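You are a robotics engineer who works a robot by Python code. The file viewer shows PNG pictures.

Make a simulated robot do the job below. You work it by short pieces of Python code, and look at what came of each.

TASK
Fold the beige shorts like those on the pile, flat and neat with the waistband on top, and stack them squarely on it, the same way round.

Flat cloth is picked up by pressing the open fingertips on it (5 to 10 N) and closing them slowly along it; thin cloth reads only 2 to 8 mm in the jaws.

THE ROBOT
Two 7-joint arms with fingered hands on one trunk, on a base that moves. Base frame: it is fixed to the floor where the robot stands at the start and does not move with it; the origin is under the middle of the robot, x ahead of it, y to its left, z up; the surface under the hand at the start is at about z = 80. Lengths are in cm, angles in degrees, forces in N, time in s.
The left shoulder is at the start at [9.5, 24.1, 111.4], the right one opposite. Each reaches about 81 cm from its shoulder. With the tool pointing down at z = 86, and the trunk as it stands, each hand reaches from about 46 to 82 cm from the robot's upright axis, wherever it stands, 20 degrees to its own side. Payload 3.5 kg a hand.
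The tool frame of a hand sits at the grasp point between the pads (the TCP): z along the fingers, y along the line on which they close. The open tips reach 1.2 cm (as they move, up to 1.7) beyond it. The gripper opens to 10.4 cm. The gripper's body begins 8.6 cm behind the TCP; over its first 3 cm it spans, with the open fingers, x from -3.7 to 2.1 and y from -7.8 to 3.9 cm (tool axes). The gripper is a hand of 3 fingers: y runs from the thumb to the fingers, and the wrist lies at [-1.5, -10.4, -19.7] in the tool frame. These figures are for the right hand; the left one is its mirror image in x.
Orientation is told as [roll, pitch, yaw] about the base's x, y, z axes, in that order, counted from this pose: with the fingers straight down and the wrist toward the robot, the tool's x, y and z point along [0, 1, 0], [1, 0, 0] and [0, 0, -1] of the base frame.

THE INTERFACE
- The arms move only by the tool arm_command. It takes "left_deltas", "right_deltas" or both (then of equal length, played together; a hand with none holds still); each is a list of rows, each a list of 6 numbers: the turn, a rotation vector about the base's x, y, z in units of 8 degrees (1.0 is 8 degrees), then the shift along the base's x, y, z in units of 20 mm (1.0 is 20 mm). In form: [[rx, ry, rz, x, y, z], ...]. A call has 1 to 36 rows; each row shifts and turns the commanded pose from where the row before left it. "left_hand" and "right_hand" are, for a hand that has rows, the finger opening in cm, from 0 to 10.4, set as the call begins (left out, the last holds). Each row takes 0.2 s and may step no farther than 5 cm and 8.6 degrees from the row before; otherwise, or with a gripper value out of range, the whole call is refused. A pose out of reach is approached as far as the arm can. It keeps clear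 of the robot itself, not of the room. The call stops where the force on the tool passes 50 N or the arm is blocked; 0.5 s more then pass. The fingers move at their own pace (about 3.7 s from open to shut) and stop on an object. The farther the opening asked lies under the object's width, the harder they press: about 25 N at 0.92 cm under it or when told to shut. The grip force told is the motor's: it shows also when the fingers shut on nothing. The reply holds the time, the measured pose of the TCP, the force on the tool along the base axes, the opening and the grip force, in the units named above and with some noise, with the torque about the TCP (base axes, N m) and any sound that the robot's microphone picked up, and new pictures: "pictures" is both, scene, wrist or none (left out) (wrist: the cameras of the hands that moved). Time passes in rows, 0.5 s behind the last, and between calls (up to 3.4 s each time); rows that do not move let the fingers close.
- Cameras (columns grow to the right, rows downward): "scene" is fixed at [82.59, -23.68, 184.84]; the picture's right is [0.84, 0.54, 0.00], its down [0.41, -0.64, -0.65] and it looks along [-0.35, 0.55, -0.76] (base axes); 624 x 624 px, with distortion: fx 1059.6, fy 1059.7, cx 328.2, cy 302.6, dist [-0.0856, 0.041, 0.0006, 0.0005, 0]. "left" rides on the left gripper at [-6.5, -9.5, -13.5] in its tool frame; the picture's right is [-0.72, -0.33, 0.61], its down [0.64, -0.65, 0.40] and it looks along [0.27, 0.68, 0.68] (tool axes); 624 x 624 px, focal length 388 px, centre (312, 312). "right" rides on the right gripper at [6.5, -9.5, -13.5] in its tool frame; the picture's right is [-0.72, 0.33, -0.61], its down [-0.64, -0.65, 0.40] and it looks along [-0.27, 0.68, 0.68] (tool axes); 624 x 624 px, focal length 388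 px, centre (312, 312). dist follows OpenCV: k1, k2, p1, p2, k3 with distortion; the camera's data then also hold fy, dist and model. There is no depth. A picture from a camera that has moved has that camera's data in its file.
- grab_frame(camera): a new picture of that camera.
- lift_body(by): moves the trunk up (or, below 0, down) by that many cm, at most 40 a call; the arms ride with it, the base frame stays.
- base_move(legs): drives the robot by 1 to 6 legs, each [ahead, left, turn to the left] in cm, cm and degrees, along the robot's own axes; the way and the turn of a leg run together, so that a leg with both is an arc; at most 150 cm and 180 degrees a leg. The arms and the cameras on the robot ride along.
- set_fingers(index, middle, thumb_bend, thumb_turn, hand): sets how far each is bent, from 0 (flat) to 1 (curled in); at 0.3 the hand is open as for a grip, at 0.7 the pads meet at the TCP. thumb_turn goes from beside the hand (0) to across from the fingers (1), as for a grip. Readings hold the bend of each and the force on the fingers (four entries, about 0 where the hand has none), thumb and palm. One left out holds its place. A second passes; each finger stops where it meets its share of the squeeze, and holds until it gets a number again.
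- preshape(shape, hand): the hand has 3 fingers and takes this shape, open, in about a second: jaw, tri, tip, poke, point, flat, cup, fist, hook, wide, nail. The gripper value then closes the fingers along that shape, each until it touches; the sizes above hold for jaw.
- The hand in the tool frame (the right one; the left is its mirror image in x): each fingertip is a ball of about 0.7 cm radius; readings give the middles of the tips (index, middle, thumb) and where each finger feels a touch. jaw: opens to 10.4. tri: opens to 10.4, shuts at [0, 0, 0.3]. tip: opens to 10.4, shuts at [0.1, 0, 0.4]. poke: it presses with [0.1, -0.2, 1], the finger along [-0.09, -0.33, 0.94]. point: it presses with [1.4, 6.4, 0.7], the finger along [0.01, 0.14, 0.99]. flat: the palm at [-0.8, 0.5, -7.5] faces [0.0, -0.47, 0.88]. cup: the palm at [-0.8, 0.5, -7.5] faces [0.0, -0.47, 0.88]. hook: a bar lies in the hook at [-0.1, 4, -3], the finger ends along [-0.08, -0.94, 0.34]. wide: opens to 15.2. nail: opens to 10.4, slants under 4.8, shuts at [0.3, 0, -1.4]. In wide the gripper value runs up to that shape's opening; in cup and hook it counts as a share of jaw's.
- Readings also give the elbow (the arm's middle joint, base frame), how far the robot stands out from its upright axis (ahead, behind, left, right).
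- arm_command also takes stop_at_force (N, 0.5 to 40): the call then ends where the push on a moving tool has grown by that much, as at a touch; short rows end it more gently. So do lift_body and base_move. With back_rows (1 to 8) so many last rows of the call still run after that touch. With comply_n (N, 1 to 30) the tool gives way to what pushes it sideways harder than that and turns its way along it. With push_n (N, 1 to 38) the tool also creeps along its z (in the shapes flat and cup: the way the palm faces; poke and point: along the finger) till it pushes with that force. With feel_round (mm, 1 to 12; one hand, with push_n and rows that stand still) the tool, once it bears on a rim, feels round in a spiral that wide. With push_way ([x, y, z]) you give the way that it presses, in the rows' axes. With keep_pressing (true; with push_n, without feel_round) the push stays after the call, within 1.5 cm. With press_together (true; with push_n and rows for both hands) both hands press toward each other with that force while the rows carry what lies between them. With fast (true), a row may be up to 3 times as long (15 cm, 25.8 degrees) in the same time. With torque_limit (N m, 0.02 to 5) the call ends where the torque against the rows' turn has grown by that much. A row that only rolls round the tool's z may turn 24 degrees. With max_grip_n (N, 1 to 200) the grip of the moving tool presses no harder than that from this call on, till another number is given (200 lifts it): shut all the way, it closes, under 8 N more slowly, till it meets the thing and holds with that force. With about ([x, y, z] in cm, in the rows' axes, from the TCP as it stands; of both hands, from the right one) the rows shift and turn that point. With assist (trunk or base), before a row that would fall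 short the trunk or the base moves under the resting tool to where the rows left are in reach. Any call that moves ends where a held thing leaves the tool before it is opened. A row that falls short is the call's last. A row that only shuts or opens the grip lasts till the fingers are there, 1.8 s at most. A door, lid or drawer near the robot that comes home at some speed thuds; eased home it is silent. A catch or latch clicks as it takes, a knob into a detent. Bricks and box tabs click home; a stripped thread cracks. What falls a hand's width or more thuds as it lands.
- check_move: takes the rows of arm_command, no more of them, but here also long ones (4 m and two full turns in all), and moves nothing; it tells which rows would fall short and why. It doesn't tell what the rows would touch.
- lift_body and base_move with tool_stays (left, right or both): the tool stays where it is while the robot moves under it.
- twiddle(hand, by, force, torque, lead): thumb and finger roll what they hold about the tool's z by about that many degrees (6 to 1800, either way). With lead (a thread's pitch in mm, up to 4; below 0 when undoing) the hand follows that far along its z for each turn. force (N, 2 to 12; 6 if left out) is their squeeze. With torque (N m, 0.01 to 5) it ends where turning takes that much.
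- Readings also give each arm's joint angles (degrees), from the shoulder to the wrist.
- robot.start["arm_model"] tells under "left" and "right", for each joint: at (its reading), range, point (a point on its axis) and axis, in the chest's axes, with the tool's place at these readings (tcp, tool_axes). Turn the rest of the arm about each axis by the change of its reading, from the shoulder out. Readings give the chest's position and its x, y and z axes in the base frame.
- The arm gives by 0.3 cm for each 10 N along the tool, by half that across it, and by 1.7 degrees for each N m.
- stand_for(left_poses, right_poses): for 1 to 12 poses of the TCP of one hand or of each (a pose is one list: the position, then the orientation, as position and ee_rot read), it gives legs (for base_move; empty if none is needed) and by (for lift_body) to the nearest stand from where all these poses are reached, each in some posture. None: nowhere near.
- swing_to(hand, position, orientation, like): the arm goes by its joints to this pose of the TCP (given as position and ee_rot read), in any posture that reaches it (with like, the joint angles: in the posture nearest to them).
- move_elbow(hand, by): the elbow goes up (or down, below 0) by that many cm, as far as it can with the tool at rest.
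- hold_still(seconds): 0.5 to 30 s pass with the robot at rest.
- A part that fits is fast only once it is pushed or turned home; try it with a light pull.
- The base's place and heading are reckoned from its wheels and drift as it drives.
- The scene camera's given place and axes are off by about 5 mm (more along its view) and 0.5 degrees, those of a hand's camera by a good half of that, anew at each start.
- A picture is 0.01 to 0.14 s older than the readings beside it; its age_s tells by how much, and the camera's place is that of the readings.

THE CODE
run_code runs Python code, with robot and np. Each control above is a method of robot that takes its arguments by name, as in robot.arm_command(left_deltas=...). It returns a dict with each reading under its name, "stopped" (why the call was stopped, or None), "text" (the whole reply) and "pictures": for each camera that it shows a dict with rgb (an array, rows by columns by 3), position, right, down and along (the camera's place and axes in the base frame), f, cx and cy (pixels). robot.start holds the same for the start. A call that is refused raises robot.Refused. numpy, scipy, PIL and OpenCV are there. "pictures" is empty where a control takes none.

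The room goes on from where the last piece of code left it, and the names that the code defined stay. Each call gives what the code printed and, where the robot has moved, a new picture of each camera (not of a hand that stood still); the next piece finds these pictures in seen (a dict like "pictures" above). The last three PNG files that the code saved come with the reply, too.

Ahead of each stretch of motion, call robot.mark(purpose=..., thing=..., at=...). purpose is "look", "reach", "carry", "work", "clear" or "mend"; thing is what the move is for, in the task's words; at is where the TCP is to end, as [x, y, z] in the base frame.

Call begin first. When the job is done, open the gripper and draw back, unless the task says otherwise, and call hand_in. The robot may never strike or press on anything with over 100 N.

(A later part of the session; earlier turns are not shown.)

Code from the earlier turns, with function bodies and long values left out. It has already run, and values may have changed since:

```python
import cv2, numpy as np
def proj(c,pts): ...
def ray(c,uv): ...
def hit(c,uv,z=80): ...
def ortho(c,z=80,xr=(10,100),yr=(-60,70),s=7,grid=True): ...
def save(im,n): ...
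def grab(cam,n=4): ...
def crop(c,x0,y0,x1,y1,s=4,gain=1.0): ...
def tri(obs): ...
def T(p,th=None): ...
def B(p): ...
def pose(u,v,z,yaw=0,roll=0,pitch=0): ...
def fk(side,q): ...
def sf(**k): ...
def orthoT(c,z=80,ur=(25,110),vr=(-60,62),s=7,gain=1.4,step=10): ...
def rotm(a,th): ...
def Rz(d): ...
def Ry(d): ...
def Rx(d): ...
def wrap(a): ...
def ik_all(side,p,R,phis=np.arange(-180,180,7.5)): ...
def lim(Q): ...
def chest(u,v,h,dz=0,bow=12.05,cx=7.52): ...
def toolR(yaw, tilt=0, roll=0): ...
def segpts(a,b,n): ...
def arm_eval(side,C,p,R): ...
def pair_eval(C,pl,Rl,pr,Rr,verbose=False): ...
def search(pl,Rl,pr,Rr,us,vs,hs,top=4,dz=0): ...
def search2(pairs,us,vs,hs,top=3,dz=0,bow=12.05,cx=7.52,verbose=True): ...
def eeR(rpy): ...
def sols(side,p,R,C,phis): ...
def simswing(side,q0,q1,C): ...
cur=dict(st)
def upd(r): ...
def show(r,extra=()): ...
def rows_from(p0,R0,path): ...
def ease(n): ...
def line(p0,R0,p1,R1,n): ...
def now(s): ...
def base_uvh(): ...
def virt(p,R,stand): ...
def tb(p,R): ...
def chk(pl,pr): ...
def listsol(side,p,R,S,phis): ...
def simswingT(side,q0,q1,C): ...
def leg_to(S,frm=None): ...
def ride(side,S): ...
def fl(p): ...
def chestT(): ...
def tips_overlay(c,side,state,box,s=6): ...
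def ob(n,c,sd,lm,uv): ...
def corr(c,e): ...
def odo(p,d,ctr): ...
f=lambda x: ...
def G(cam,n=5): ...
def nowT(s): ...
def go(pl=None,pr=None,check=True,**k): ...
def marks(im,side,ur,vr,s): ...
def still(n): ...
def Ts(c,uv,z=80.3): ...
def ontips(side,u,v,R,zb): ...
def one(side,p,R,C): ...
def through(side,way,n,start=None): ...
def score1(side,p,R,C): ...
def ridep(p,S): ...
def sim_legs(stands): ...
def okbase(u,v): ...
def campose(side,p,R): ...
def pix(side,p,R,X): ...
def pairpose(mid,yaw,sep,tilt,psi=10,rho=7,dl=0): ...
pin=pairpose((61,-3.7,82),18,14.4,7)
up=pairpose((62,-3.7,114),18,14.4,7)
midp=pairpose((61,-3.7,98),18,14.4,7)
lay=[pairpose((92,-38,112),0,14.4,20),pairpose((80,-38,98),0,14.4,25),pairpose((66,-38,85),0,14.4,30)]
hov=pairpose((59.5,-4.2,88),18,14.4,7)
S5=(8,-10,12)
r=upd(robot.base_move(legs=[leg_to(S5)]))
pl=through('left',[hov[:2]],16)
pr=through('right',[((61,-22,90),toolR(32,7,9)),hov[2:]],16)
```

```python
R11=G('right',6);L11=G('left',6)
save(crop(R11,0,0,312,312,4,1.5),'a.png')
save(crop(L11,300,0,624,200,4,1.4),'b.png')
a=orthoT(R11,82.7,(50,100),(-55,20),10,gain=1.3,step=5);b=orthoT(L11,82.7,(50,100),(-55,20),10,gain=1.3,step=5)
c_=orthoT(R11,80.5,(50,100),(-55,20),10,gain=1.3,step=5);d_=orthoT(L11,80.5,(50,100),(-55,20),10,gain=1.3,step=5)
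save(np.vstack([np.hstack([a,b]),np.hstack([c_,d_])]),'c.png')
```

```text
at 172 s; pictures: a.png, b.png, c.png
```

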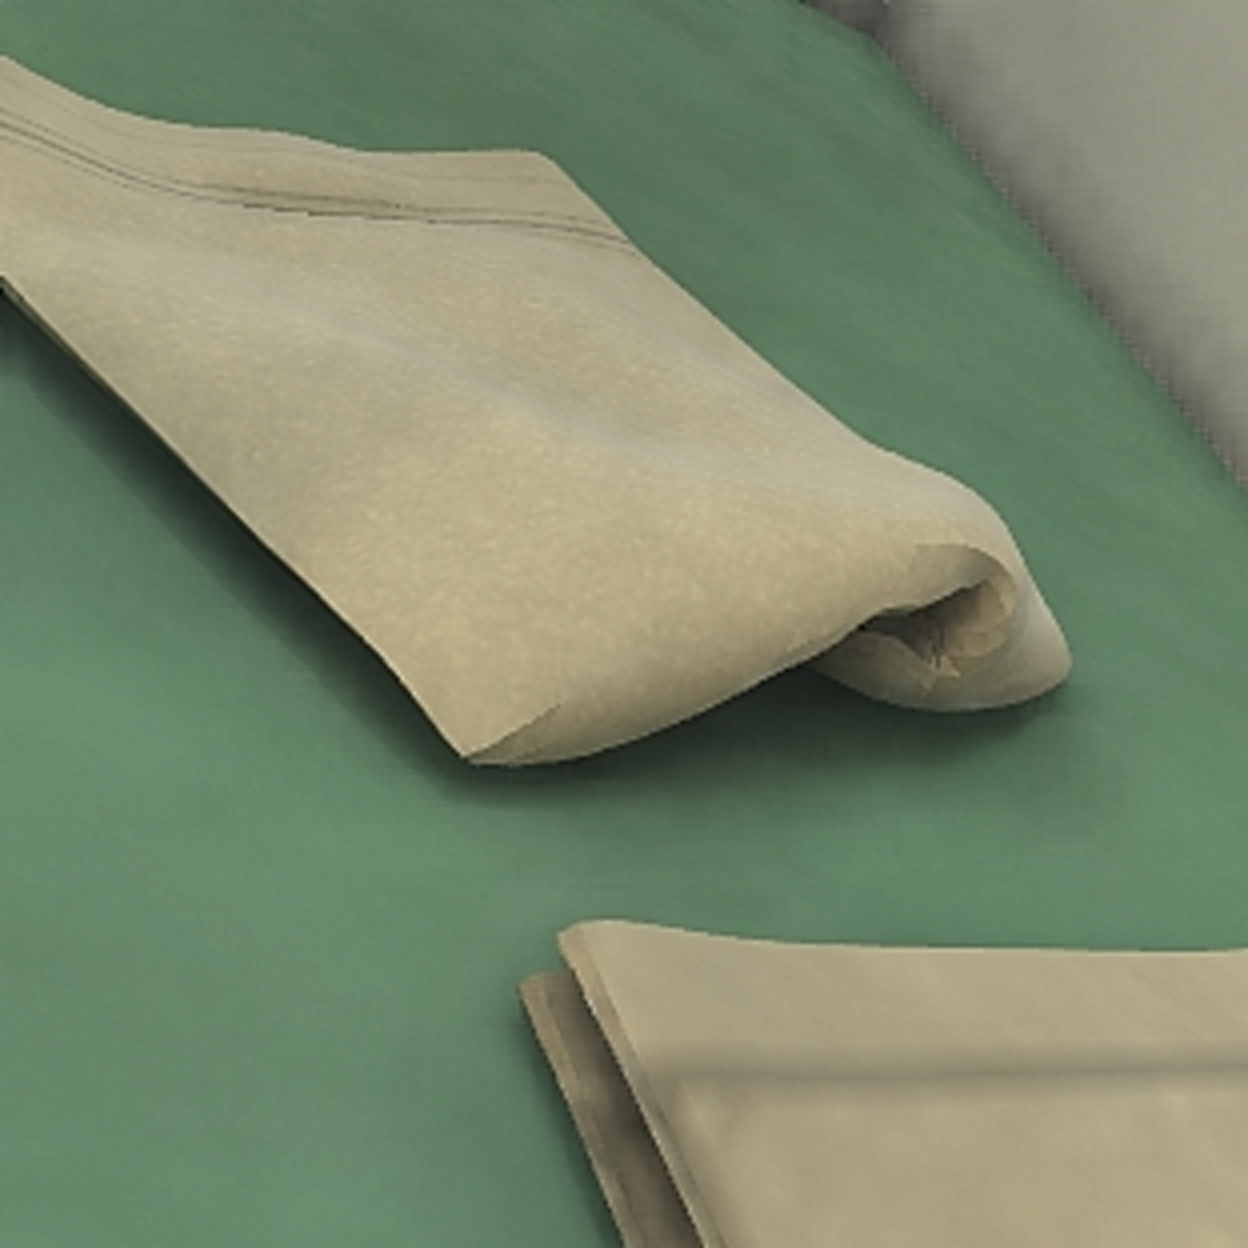

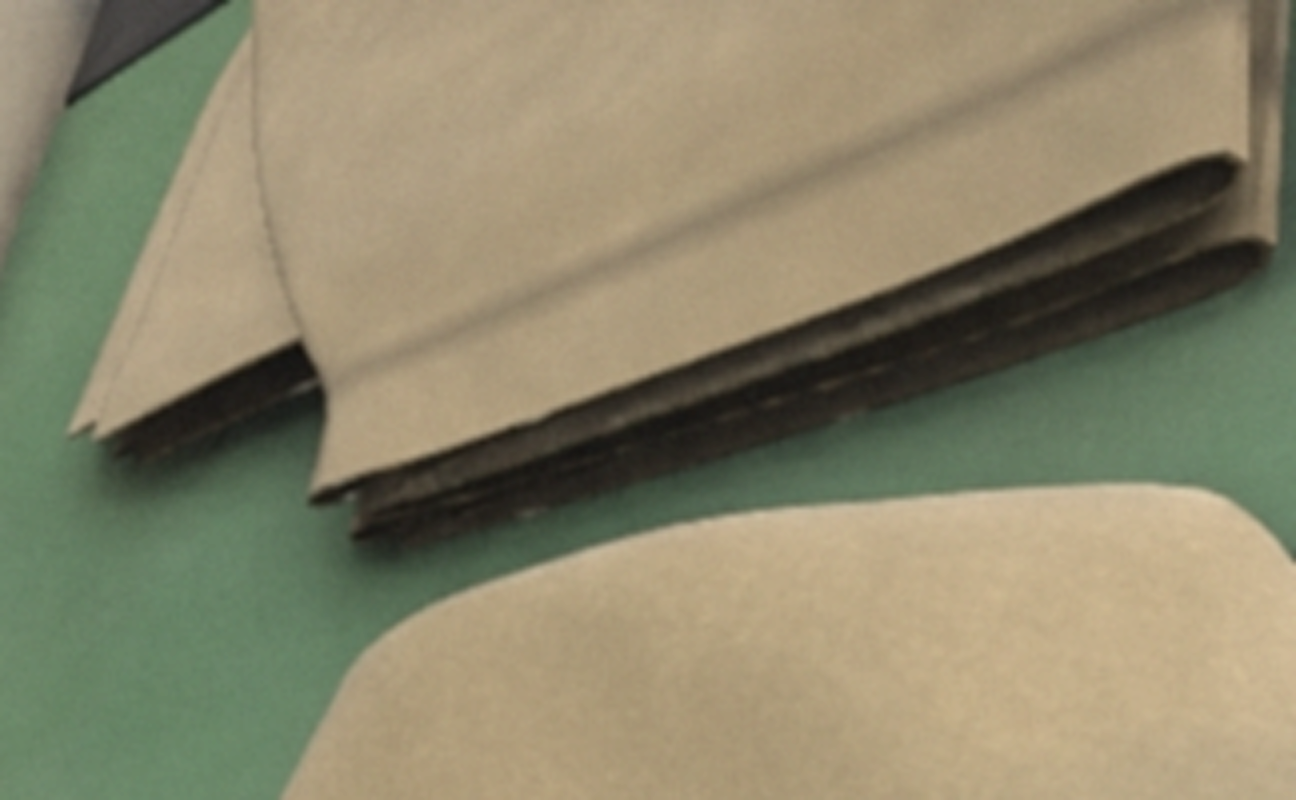

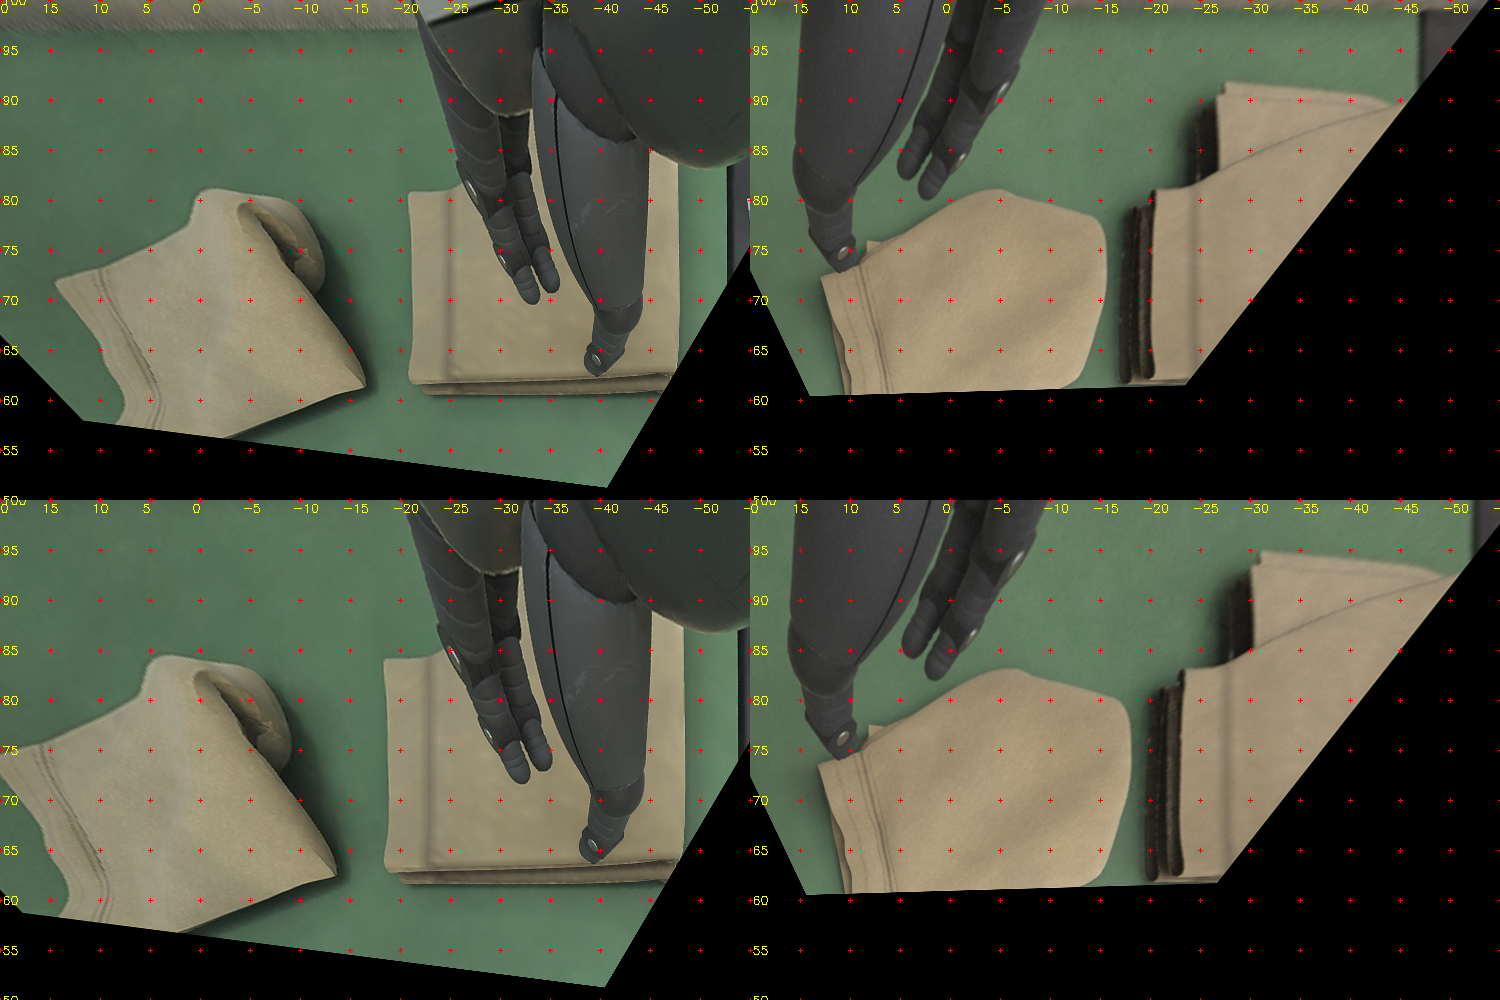

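```python
robot.mark(purpose='reach',thing='near edge of the folded beige shorts',at=[float(x) for x in B(hov[2])])
r=go(pl,pr,left_hand=6.6,right_hand=6.0)
R12=G('right',6);L12=G('left',6)
ur,vr,s=(48,80),(-22,16),18
a=marks(marks(orthoT(R12,81,ur,vr,s,gain=1.4,step=5),'right',ur,vr,s),'left',ur,vr,s)
b=marks(marks(orthoT(L12,81,ur,vr,s,gain=1.4,step=5),'right',ur,vr,s),'left',ur,vr,s)
save(np.hstack([b,a]),'a.png')
save(np.hstack([crop(L12,0,0,624,624,1.4,1.3),crop(R12,0,0,624,624,1.4,1.4)]),'b.png')
print(cur['left_fingertips'],cur['right_fingertips'])
```

```text
t 176.2 stopped None base [10.59, -7.23, 28.4] chest [17.19, -3.95, 111.72]
  left uvz [57.31  2.65 87.99] rot [-5.8, -6.8, 24.1] F [0.1, 0.0, 0.0] gap 6.46 grip 0.1 elbow [ 37.8  31.4 109.1] q [98.2, 25.4, -96.6, 119.5, 38.5, -81.7, 97.6]
  right uvz [ 61.73 -11.06  87.97] rot [5.9, -7.1, 44.2] F [0.0, 0.5, 1.0] gap 5.78 grip 0.1 elbow [ 48.5 -46.6 114.4] q [112.9, 46.6, -113.8, 124.1, 41.9, -52.7, 84.2]
[[-0.66, 3.98, 0.38], [1.1, 3.98, 0.39], [-0.01, -4.07, 0.31]] [[0.59, 3.73, 0.44], [-1.06, 3.76, 0.46], [0.06, -3.69, 0.32]]
at 176 s; pictures: scene, right, left, a.png, b.png
```

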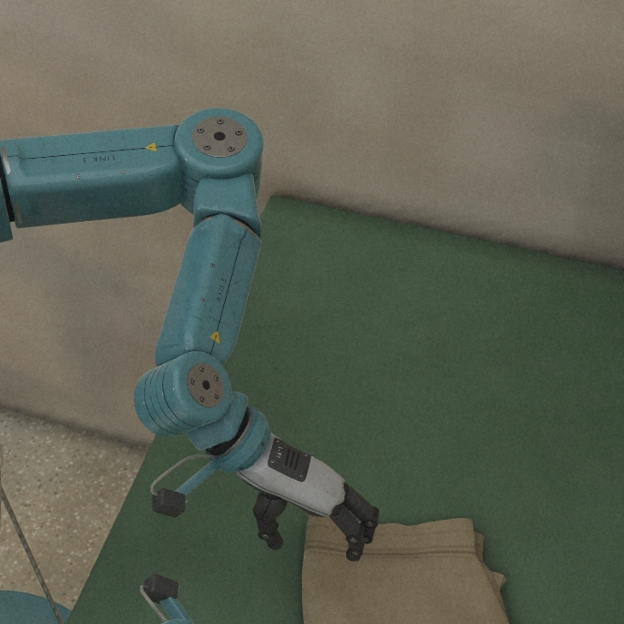

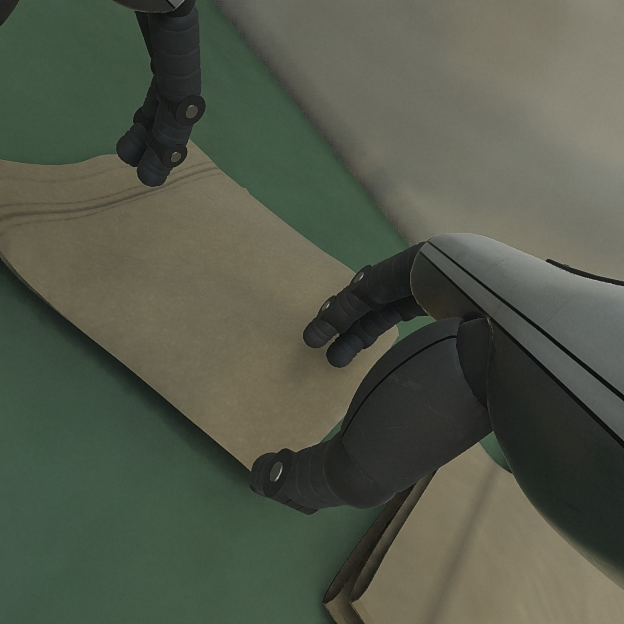

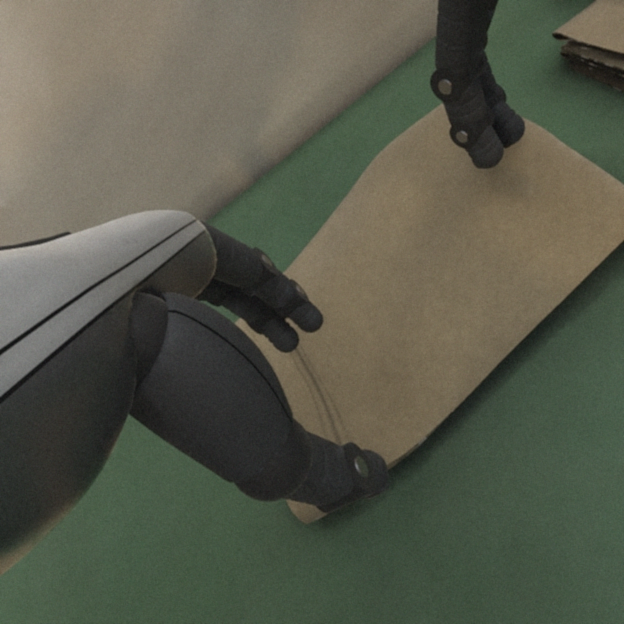

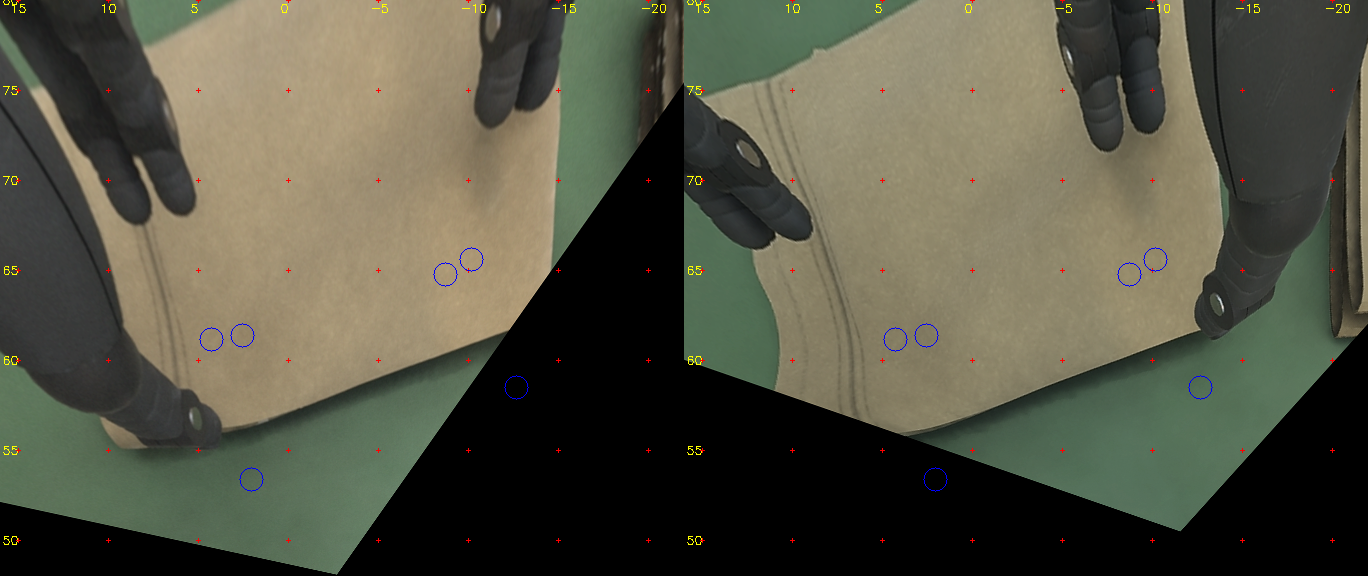

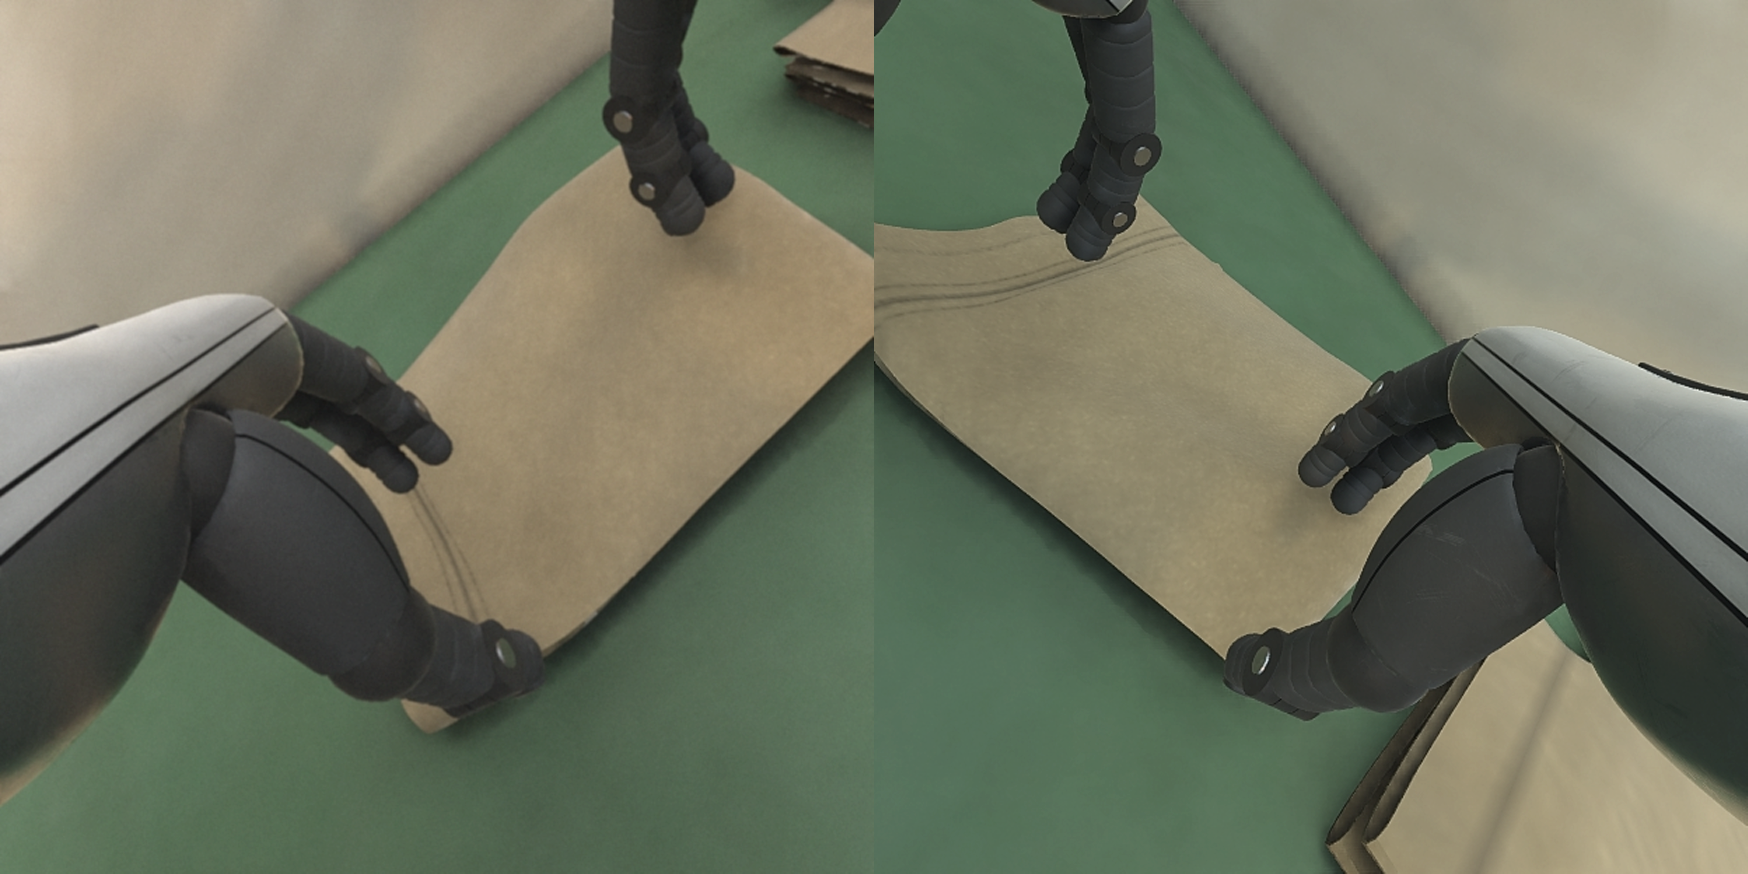

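```python
RL,RR=hov[1],hov[3]
gl=np.array([59.5,1.9,82.5]);gr=np.array([63.2,-11.0,82.5])
pl=through('left',[(gl+[-0.5,0.2,2.5],RL),(gl,RL)],8);pr=through('right',[(gr+[-0.3,0,2.5],RR),(gr,RR)],8)
robot.mark(purpose='reach',thing='near edge of the folded beige shorts',at=[float(x) for x in B(gr-[0,0,0.9])])
r=go(pl,pr)
r=upd(robot.arm_command(left_deltas=still(9),right_deltas=still(9),push_n=7));show(r)
print([l for l in r['text'].split('\n') if 'touch' in l or 'finger' in l])
R13=G('right',4);L13=G('left',4)
save(np.hstack([crop(L13,0,0,624,624,1.4,1.3),crop(R13,0,0,624,624,1.4,1.4)]),'b.png')
```

```text
t 178.2 stopped None base [10.59, -7.23, 28.4] chest [17.16, -3.96, 111.8]
  left uvz [59.46  1.89 82.46] rot [-5.8, -6.8, 24.1] F [-0.1, -0.3, 0.8] gap 6.46 grip 0.1 elbow [ 38.2  29.8 106. ] q [92.3, 22.0, -100.5, 110.7, 31.4, -75.9, 97.9]
  right uvz [ 63.22 -10.95  82.56] rot [5.9, -6.7, 44.3] F [0.3, 0.8, 1.8] gap 5.78 grip 0.0 elbow [ 49.2 -45.6 111.1] q [104.2, 44.6, -114.3, 117.3, 34.1, -48.6, 85.3]
t 180.8 stopped None base [10.59, -7.23, 28.4] chest [17.1, -3.98, 111.8]
  left uvz [59.57  1.81 81.7 ] rot [-5.8, -7.1, 24.1] F [-1.0, 0.8, 6.7] gap 6.54 grip 0.0 elbow [ 38.2  29.6 105.4] q [91.2, 21.7, -100.9, 109.8, 30.0, -75.3, 98.1]
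  right uvz [ 63.21 -10.82  81.69] rot [5.9, -6.9, 44.3] F [1.3, 0.4, 4.4] gap 6.0 grip 0.0 elbow [ 49.4 -45.4 110.4] q [102.5, 44.1, -114.1, 116.5, 32.2, -48.4, 86.0]
['left_finger_gap: 6.54', 'left_finger forces: [0.1, 0.0, 0.0, 0.0, 3.4, 0.0]', 'left_fingertips: [[-0.66, 3.98, 0.38], [1.1, 3.98, 0.39], [-0.01, -4.07, 0.31]]', 'left_touch: [-, -, [0.61, -4.42, 1.12]]', 'right_finger_gap: 6.0', 'right_finger forces: [0.0, 0.0, 0.0, 0.1, 0.0, 0.0]', 'right_fingertips: [[0.59, 3.73, 0.44], [-1.06, 3.76, 0.46], [0.0, -3.85, 0.28]]']
at 183 s; pictures: scene, right, left, b.png
```

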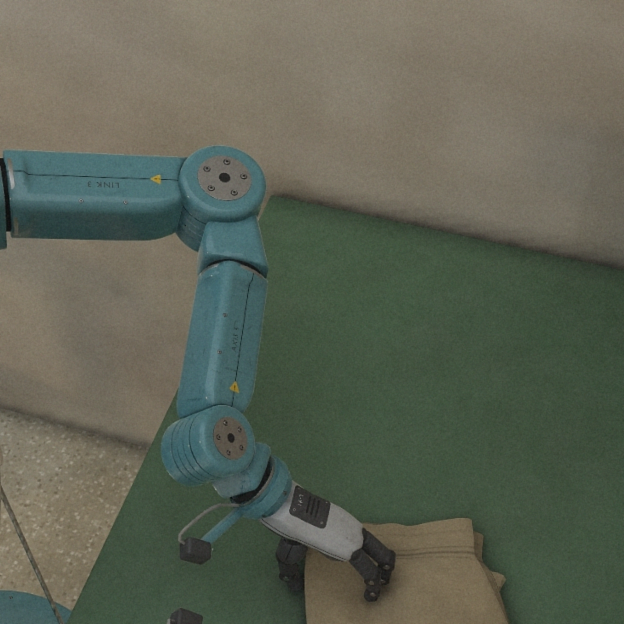

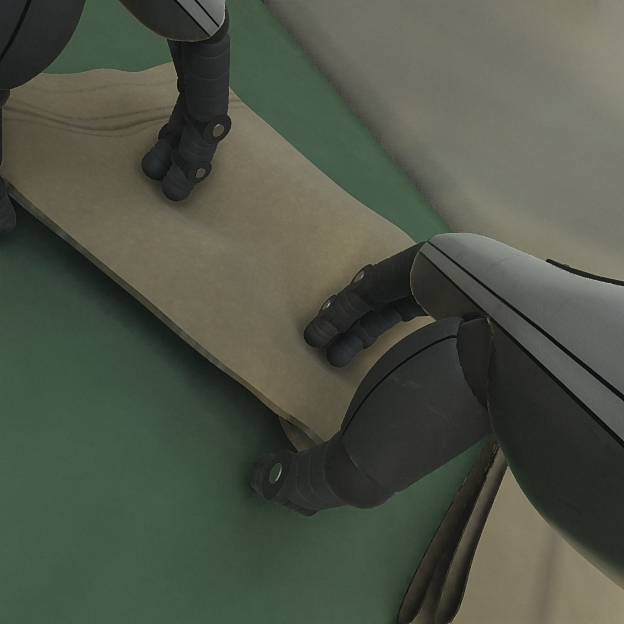

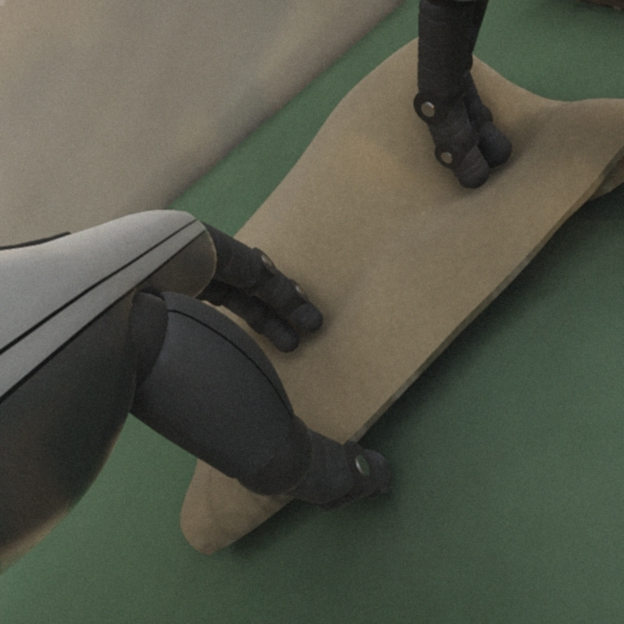

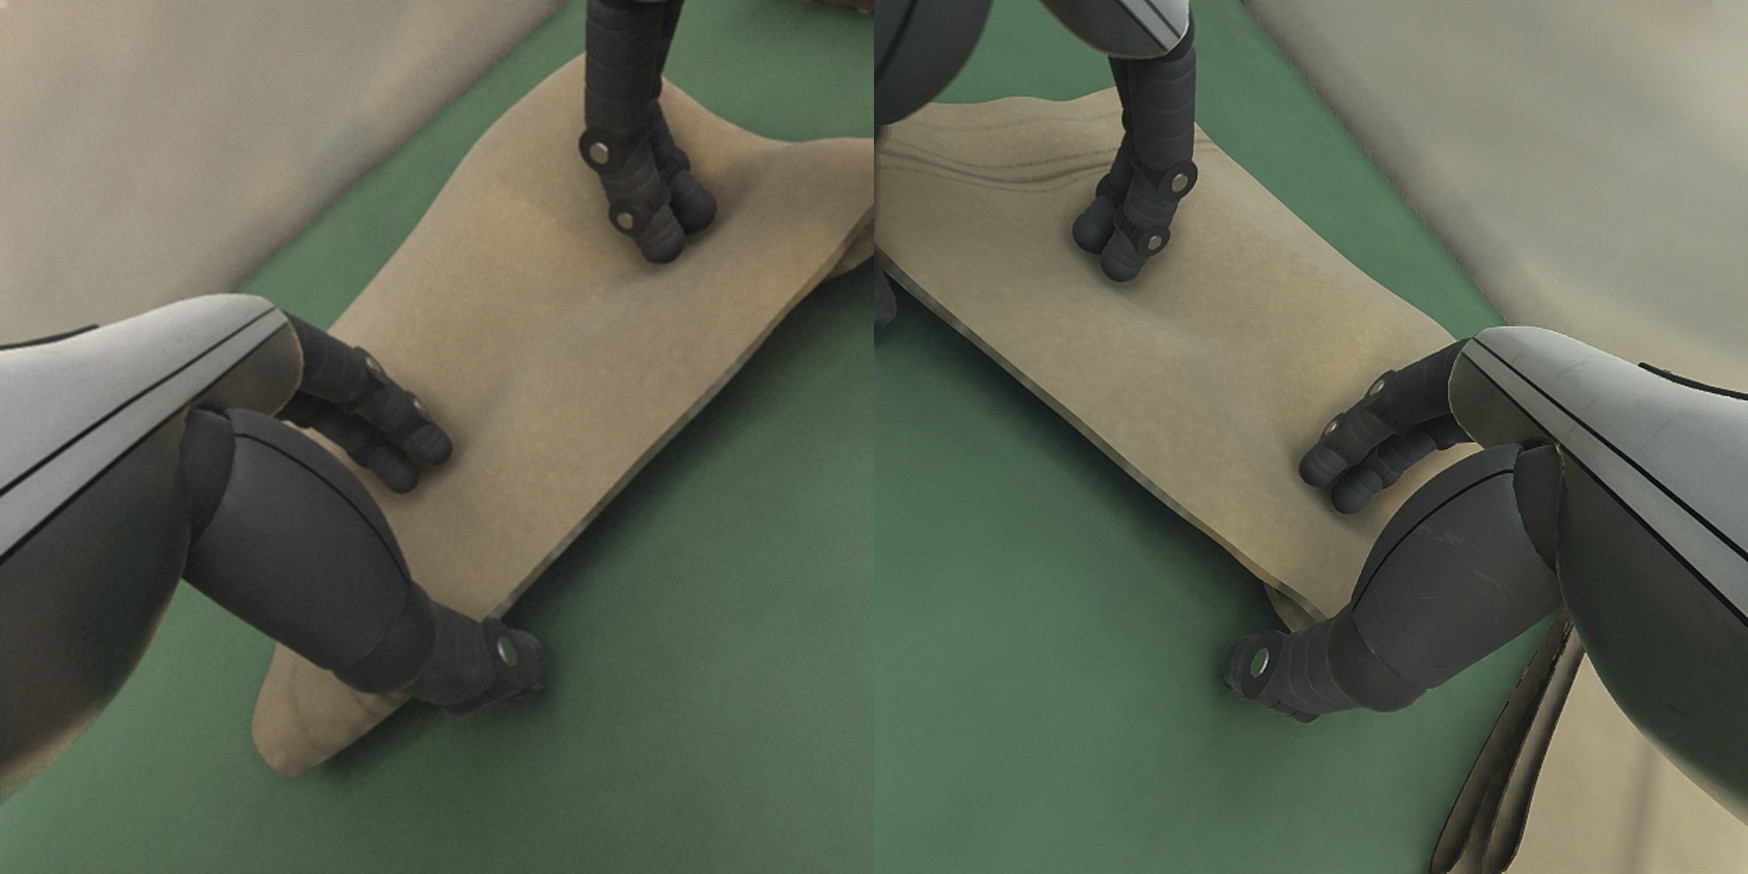

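```python
robot.mark(purpose='work',thing='pinch the near edge of the beige shorts',at=[float(x) for x in cur['right_position']])
Fp=Rz(18)@Ry(4.5)@Rz(-18)
def turn_rows(side,Rn,dp,n):
    p,R=nowT(side)
    return rows_from(*now(side),through(side,[(p+np.array(dp,float),Rn)],n))
rl=turn_rows('left',Fp@RL,(0,0,-0.3),3)+still(5);rr=turn_rows('right',Fp@RR,(0,0,-0.3),3)+still(5)
r=upd(robot.arm_command(left_deltas=rl,right_deltas=rr,push_n=7));show(r)
print([l for l in r['text'].split('\n') if 'touch' in l or 'finger' in l])
r=upd(robot.arm_command(left_deltas=still(13),right_deltas=still(13),push_n=7,left_hand=0,right_hand=0));show(r)
print([l for l in r['text'].split('\n') if 'touch' in l or 'finger' in l])
R13=G('right',4);L13=G('left',4)
save(np.hstack([crop(L13,0,0,624,624,1.4,1.3),crop(R13,0,0,624,624,1.4,1.4)]),'b.png')
```

```text
t 184.6 stopped None base [10.59, -7.23, 28.4] chest [17.06, -4.0, 111.81]
  left uvz [59.66  1.83 81.8 ] rot [-6.5, -3.4, 24.4] F [-0.7, 0.3, 7.3] gap 6.5 grip 0.0 elbow [ 38.3  29.7 105.7] q [91.6, 21.8, -99.2, 107.7, 35.3, -73.8, 95.4]
  right uvz [ 63.32 -10.8   81.9 ] rot [6.4, -2.8, 44.1] F [0.5, -0.4, 7.4] gap 5.97 grip 0.1 elbow [ 49.7 -44.7 111.4] q [105.0, 42.6, -114.8, 113.7, 41.3, -47.1, 81.5]
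['left_finger_gap: 6.5', 'left_finger forces: [0.0, 0.0, 0.1, 0.0, 0.0, 0.1]', 'left_fingertips: [[-0.66, 3.98, 0.38], [1.1, 3.98, 0.39], [-0.01, -4.07, 0.31]]', 'right_finger_gap: 5.97', 'right_finger forces: [0.0, 0.0, 0.0, 0.0, 0.1, 0.1]', 'right_fingertips: [[0.59, 3.73, 0.44], [-1.06, 3.76, 0.46], [0.0, -3.85, 0.28]]']
t 190.6 stopped None base [10.59, -7.23, 28.4] chest [17.09, -4.0, 111.81]
  left uvz [59.63  1.66 81.93] rot [-7.0, -2.9, 24.2] F [2.4, -2.6, 7.8] gap 0.72 grip 25.3 elbow [ 38.2  29.7 105.7] q [91.6, 21.9, -98.7, 107.7, 36.0, -73.4, 95.0]
  right uvz [ 63.3  -10.77  82.09] rot [6.7, -2.5, 44.1] F [0.8, 2.6, 7.7] gap 0.15 grip 25.9 elbow [ 49.7 -44.7 111.5] q [105.2, 42.6, -114.6, 113.8, 42.2, -47.1, 81.1]
['left_finger_gap: 0.72', 'left_finger forces: [0.0, 0.0, 0.0, 0.1, 0.0, 0.1]', 'left_fingertips: [[-0.74, 1.21, 0.52], [0.98, 1.42, 0.21], [-0.09, -0.73, 0.19]]', 'right_finger_gap: 0.15', 'right_finger forces: [0.0, 0.0, 0.0, 0.0, 0.1, 0.0]', 'right_fingertips: [[0.63, 0.61, 0.52], [-0.93, 0.95, 0.27], [0.04, -1.12, 0.3]]']
at 196 s; pictures: scene, right, left, b.png
```

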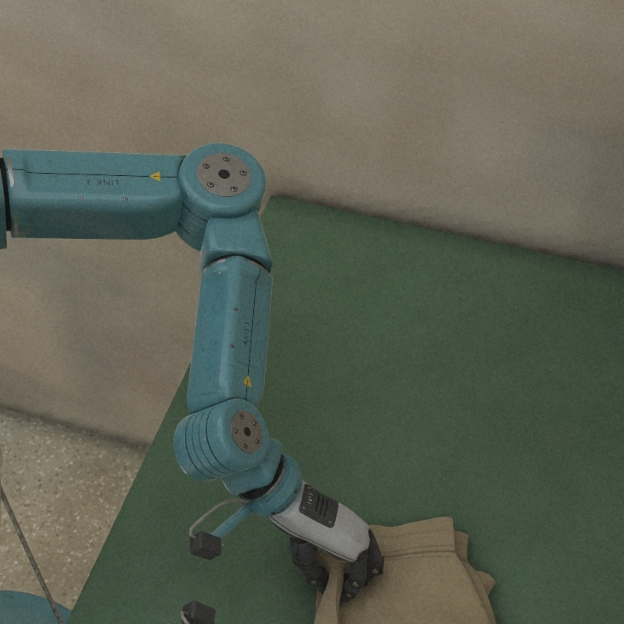

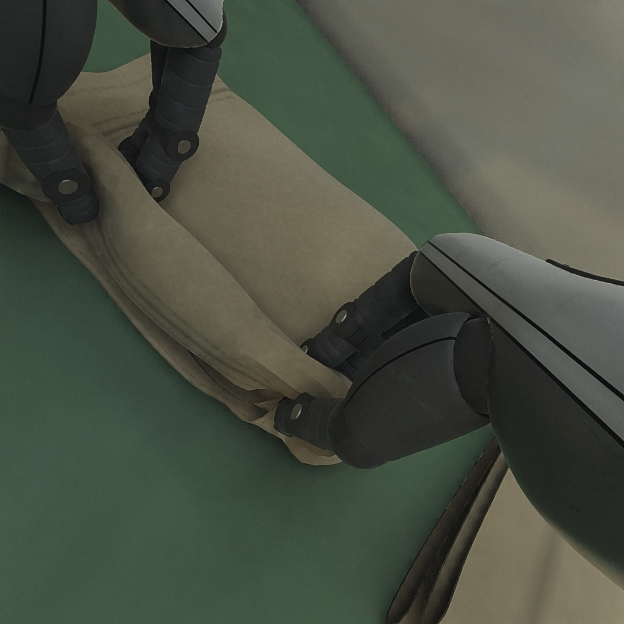

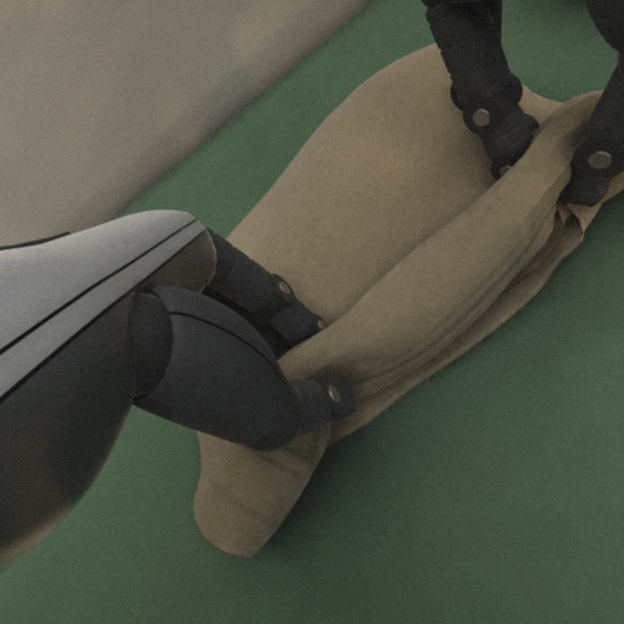

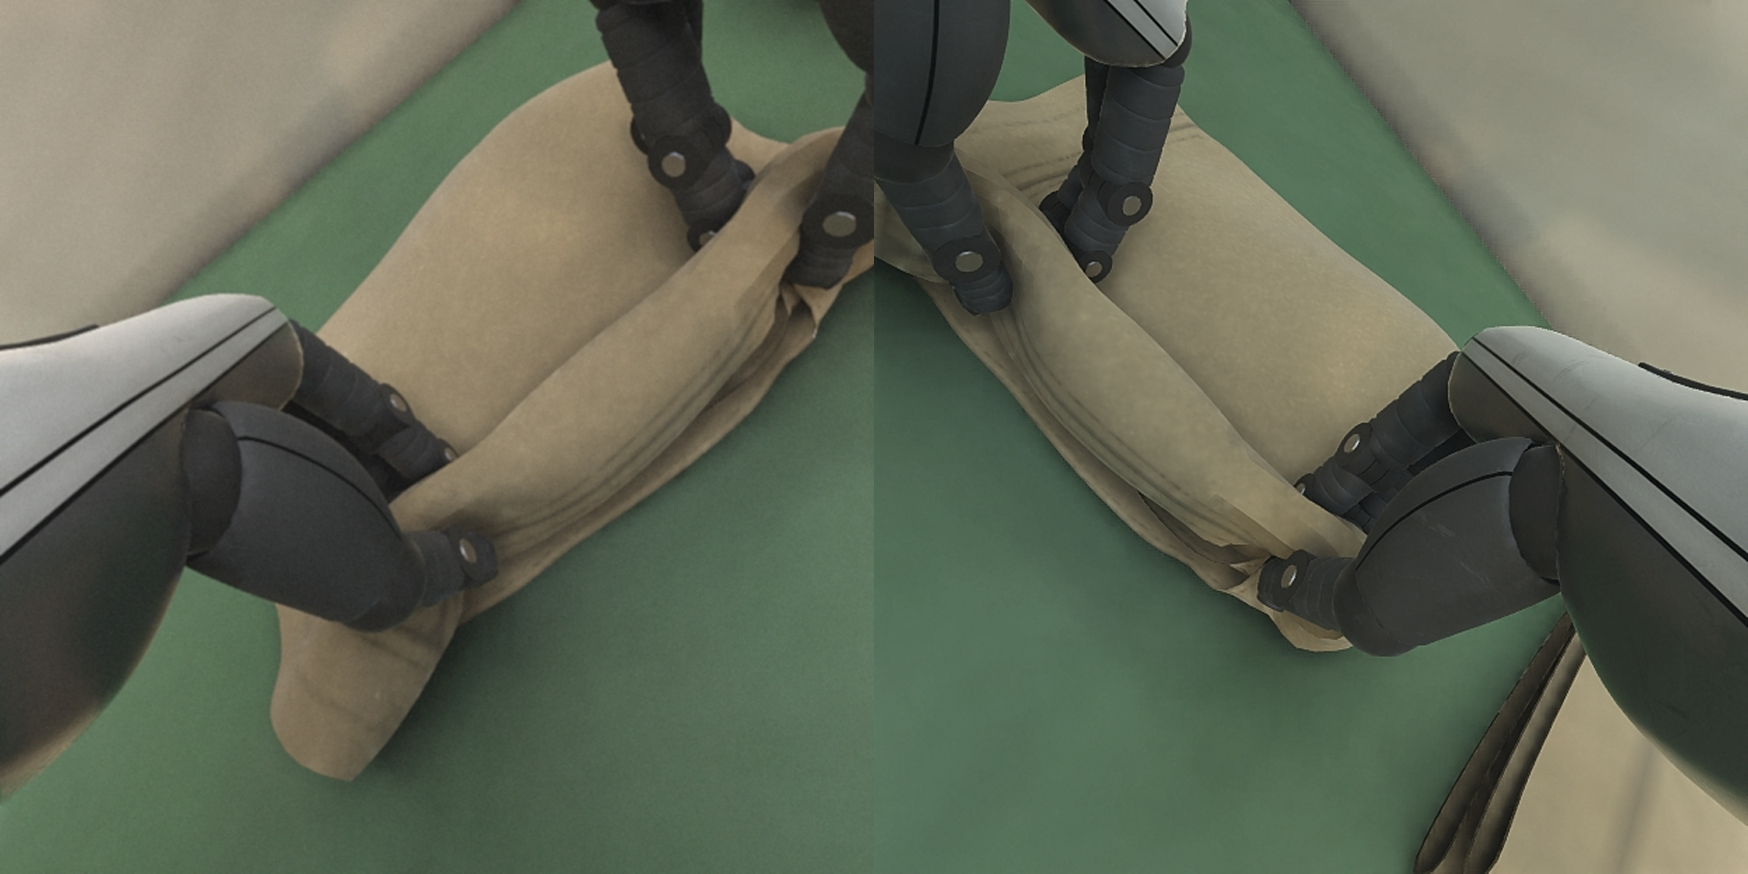

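```python
ur,vr,s=(50,70),(-18,12),24
out=[]
for z in (80.4,81.4):
    a=marks(marks(orthoT(R13,z,ur,vr,s,gain=1.7,step=2),'right',ur,vr,s),'left',ur,vr,s)
    b=marks(marks(orthoT(L13,z,ur,vr,s,gain=1.6,step=2),'right',ur,vr,s),'left',ur,vr,s)
    out.append(np.hstack([b,a]))
save(np.vstack(out),'a.png')
save(np.hstack([crop(L13,250,330,420,500,4.5,1.8),crop(R13,0,140,170,310,4.5,1.9)]),'b.png')
print([l for l in r['text'].split('\n') if 'bend' in l or 'bent' in l]);print(list(r.keys()))
```

```text
['left_bend: [0.66, 0.67, 0.69, 1.0]', 'right_bend: [0.67, 0.7, 0.67, 1.0]']
['stopped', 'text', 'time', 'left_position', 'left_ee_rot', 'left_force', 'left_mean force', 'left_wrist_torque', 'left_finger_gap', 'left_grip_force', 'left_shape', 'left_bend', 'left_finger forces', 'left_fingertips', 'left_joint angles', 'left_elbow', 'right_position', 'right_ee_rot', 'right_force', 'right_mean force', 'right_wrist_torque', 'right_finger_gap', 'right_grip_force', 'right_shape', 'right_bend', 'right_finger forces', 'right_fingertips', 'right_joint angles', 'right_elbow', "left joints allow a turn about the tool's z of", "right joints allow a turn about the tool's z of", 'trunk travel left (down, up)', 'robot x, y, heading', 'stands out', 'chest position', 'chest axes', 'pictures']
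at 196 s; pictures: a.png, b.png
```

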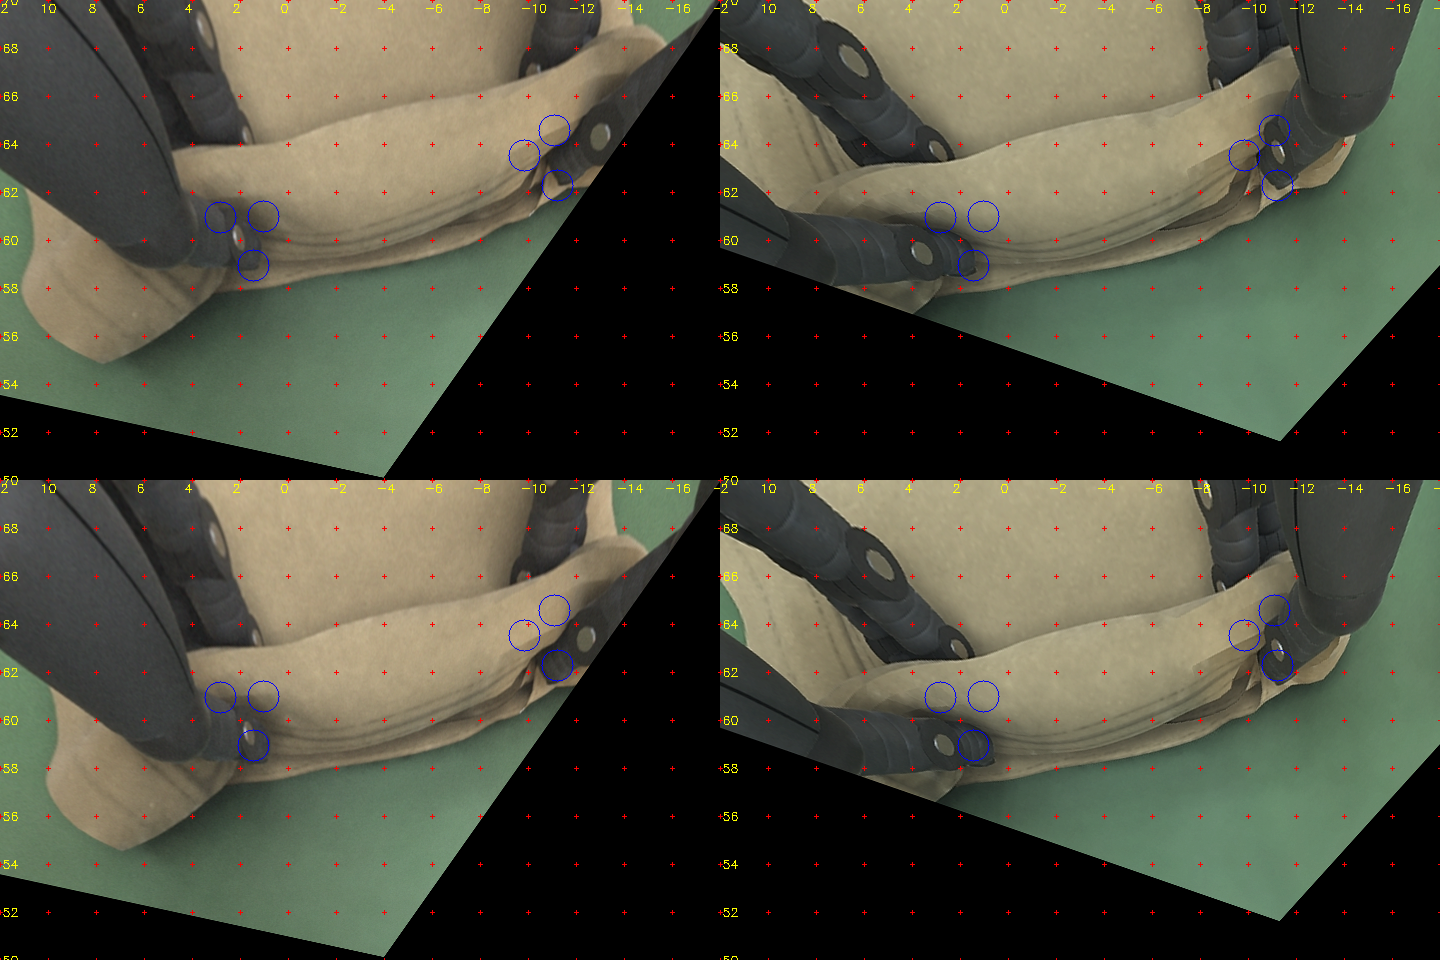

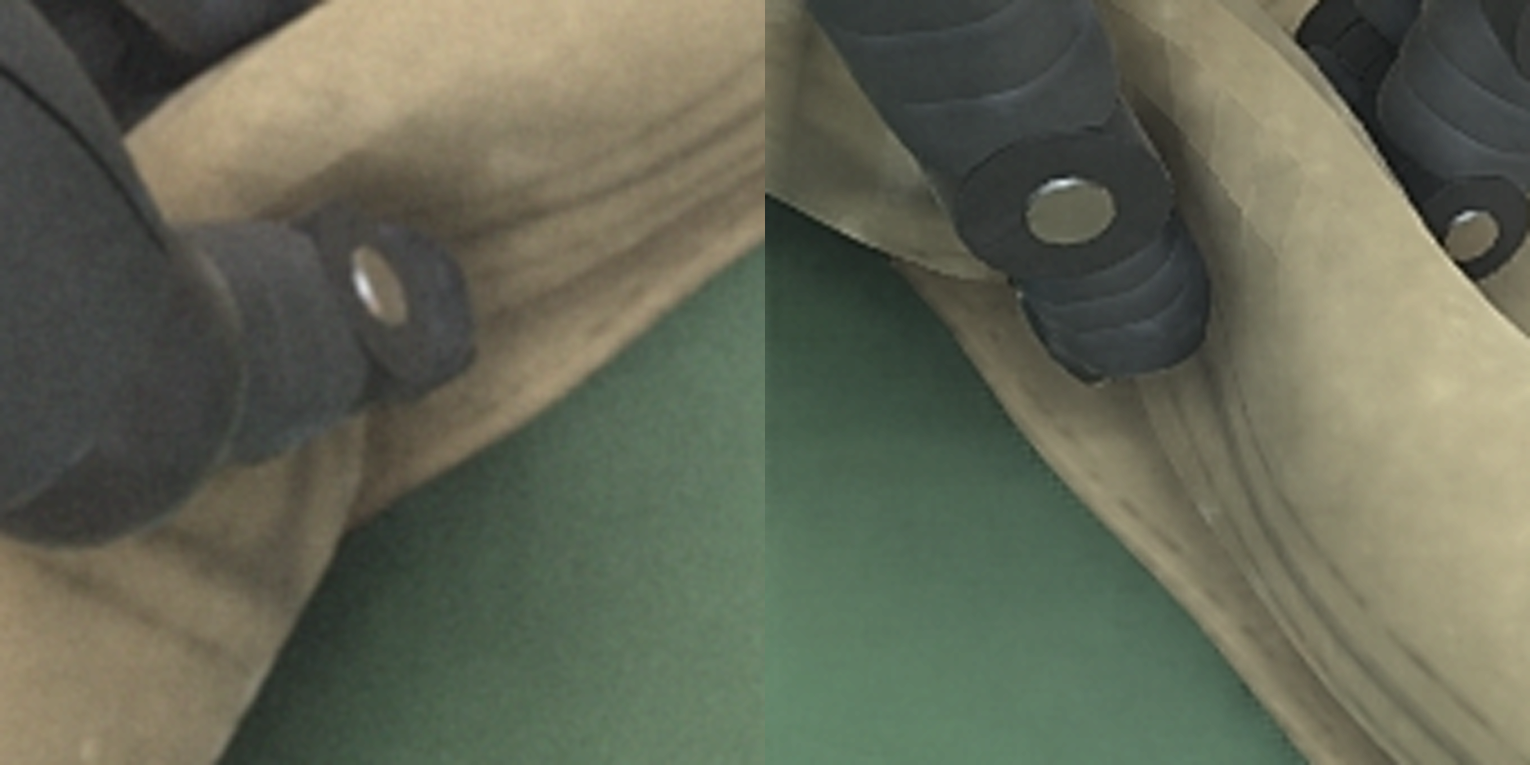

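```python
print(cur['stands out'])
dv=np.array([np.cos(np.radians(172)),np.sin(np.radians(172)),0])
def shift_path(side,way,n):
    p,R=nowT(side);return through(side,[(p+np.array(w,float),R) for w in way],n)
way=[dv*1.0+[0,0,0.7],dv*8+[0,0,0.9]]
pl=shift_path('left',way,12);pr=shift_path('right',way,12)
robot.mark(purpose='mend',thing='roll out the tucked corner of the beige shorts',at=[float(x) for x in pr[-1][0]])
r=go(pl,pr)
R14=G('right',4);L14=G('left',4);S14=G('scene',4)
save(np.hstack([crop(L14,0,0,624,624,1.4,1.3),crop(R14,0,0,624,624,1.4,1.4)]),'b.png')
```

```text
[59.0, 24.0, 38.0, 50.0]
t 198.5 stopped None base [10.59, -7.23, 28.4] chest [17.2, -3.93, 111.65]
  left uvz [51.69  2.83 82.44] rot [-6.8, -2.5, 24.3] F [2.4, -2.9, 0.1] gap 0.68 grip 24.8 elbow [ 36.5  32.5 105.3] q [90.9, 28.1, -100.3, 126.8, 32.3, -83.9, 103.2]
  right uvz [55.35 -9.72 82.64] rot [6.5, -2.3, 44.1] F [-0.5, 2.4, 1.6] gap 0.15 grip 24.4 elbow [ 49.8 -44.7 110.7] q [103.5, 42.5, -113.1, 130.0, 34.4, -61.1, 92.9]
at 206 s; pictures: scene, right, left, b.png
```

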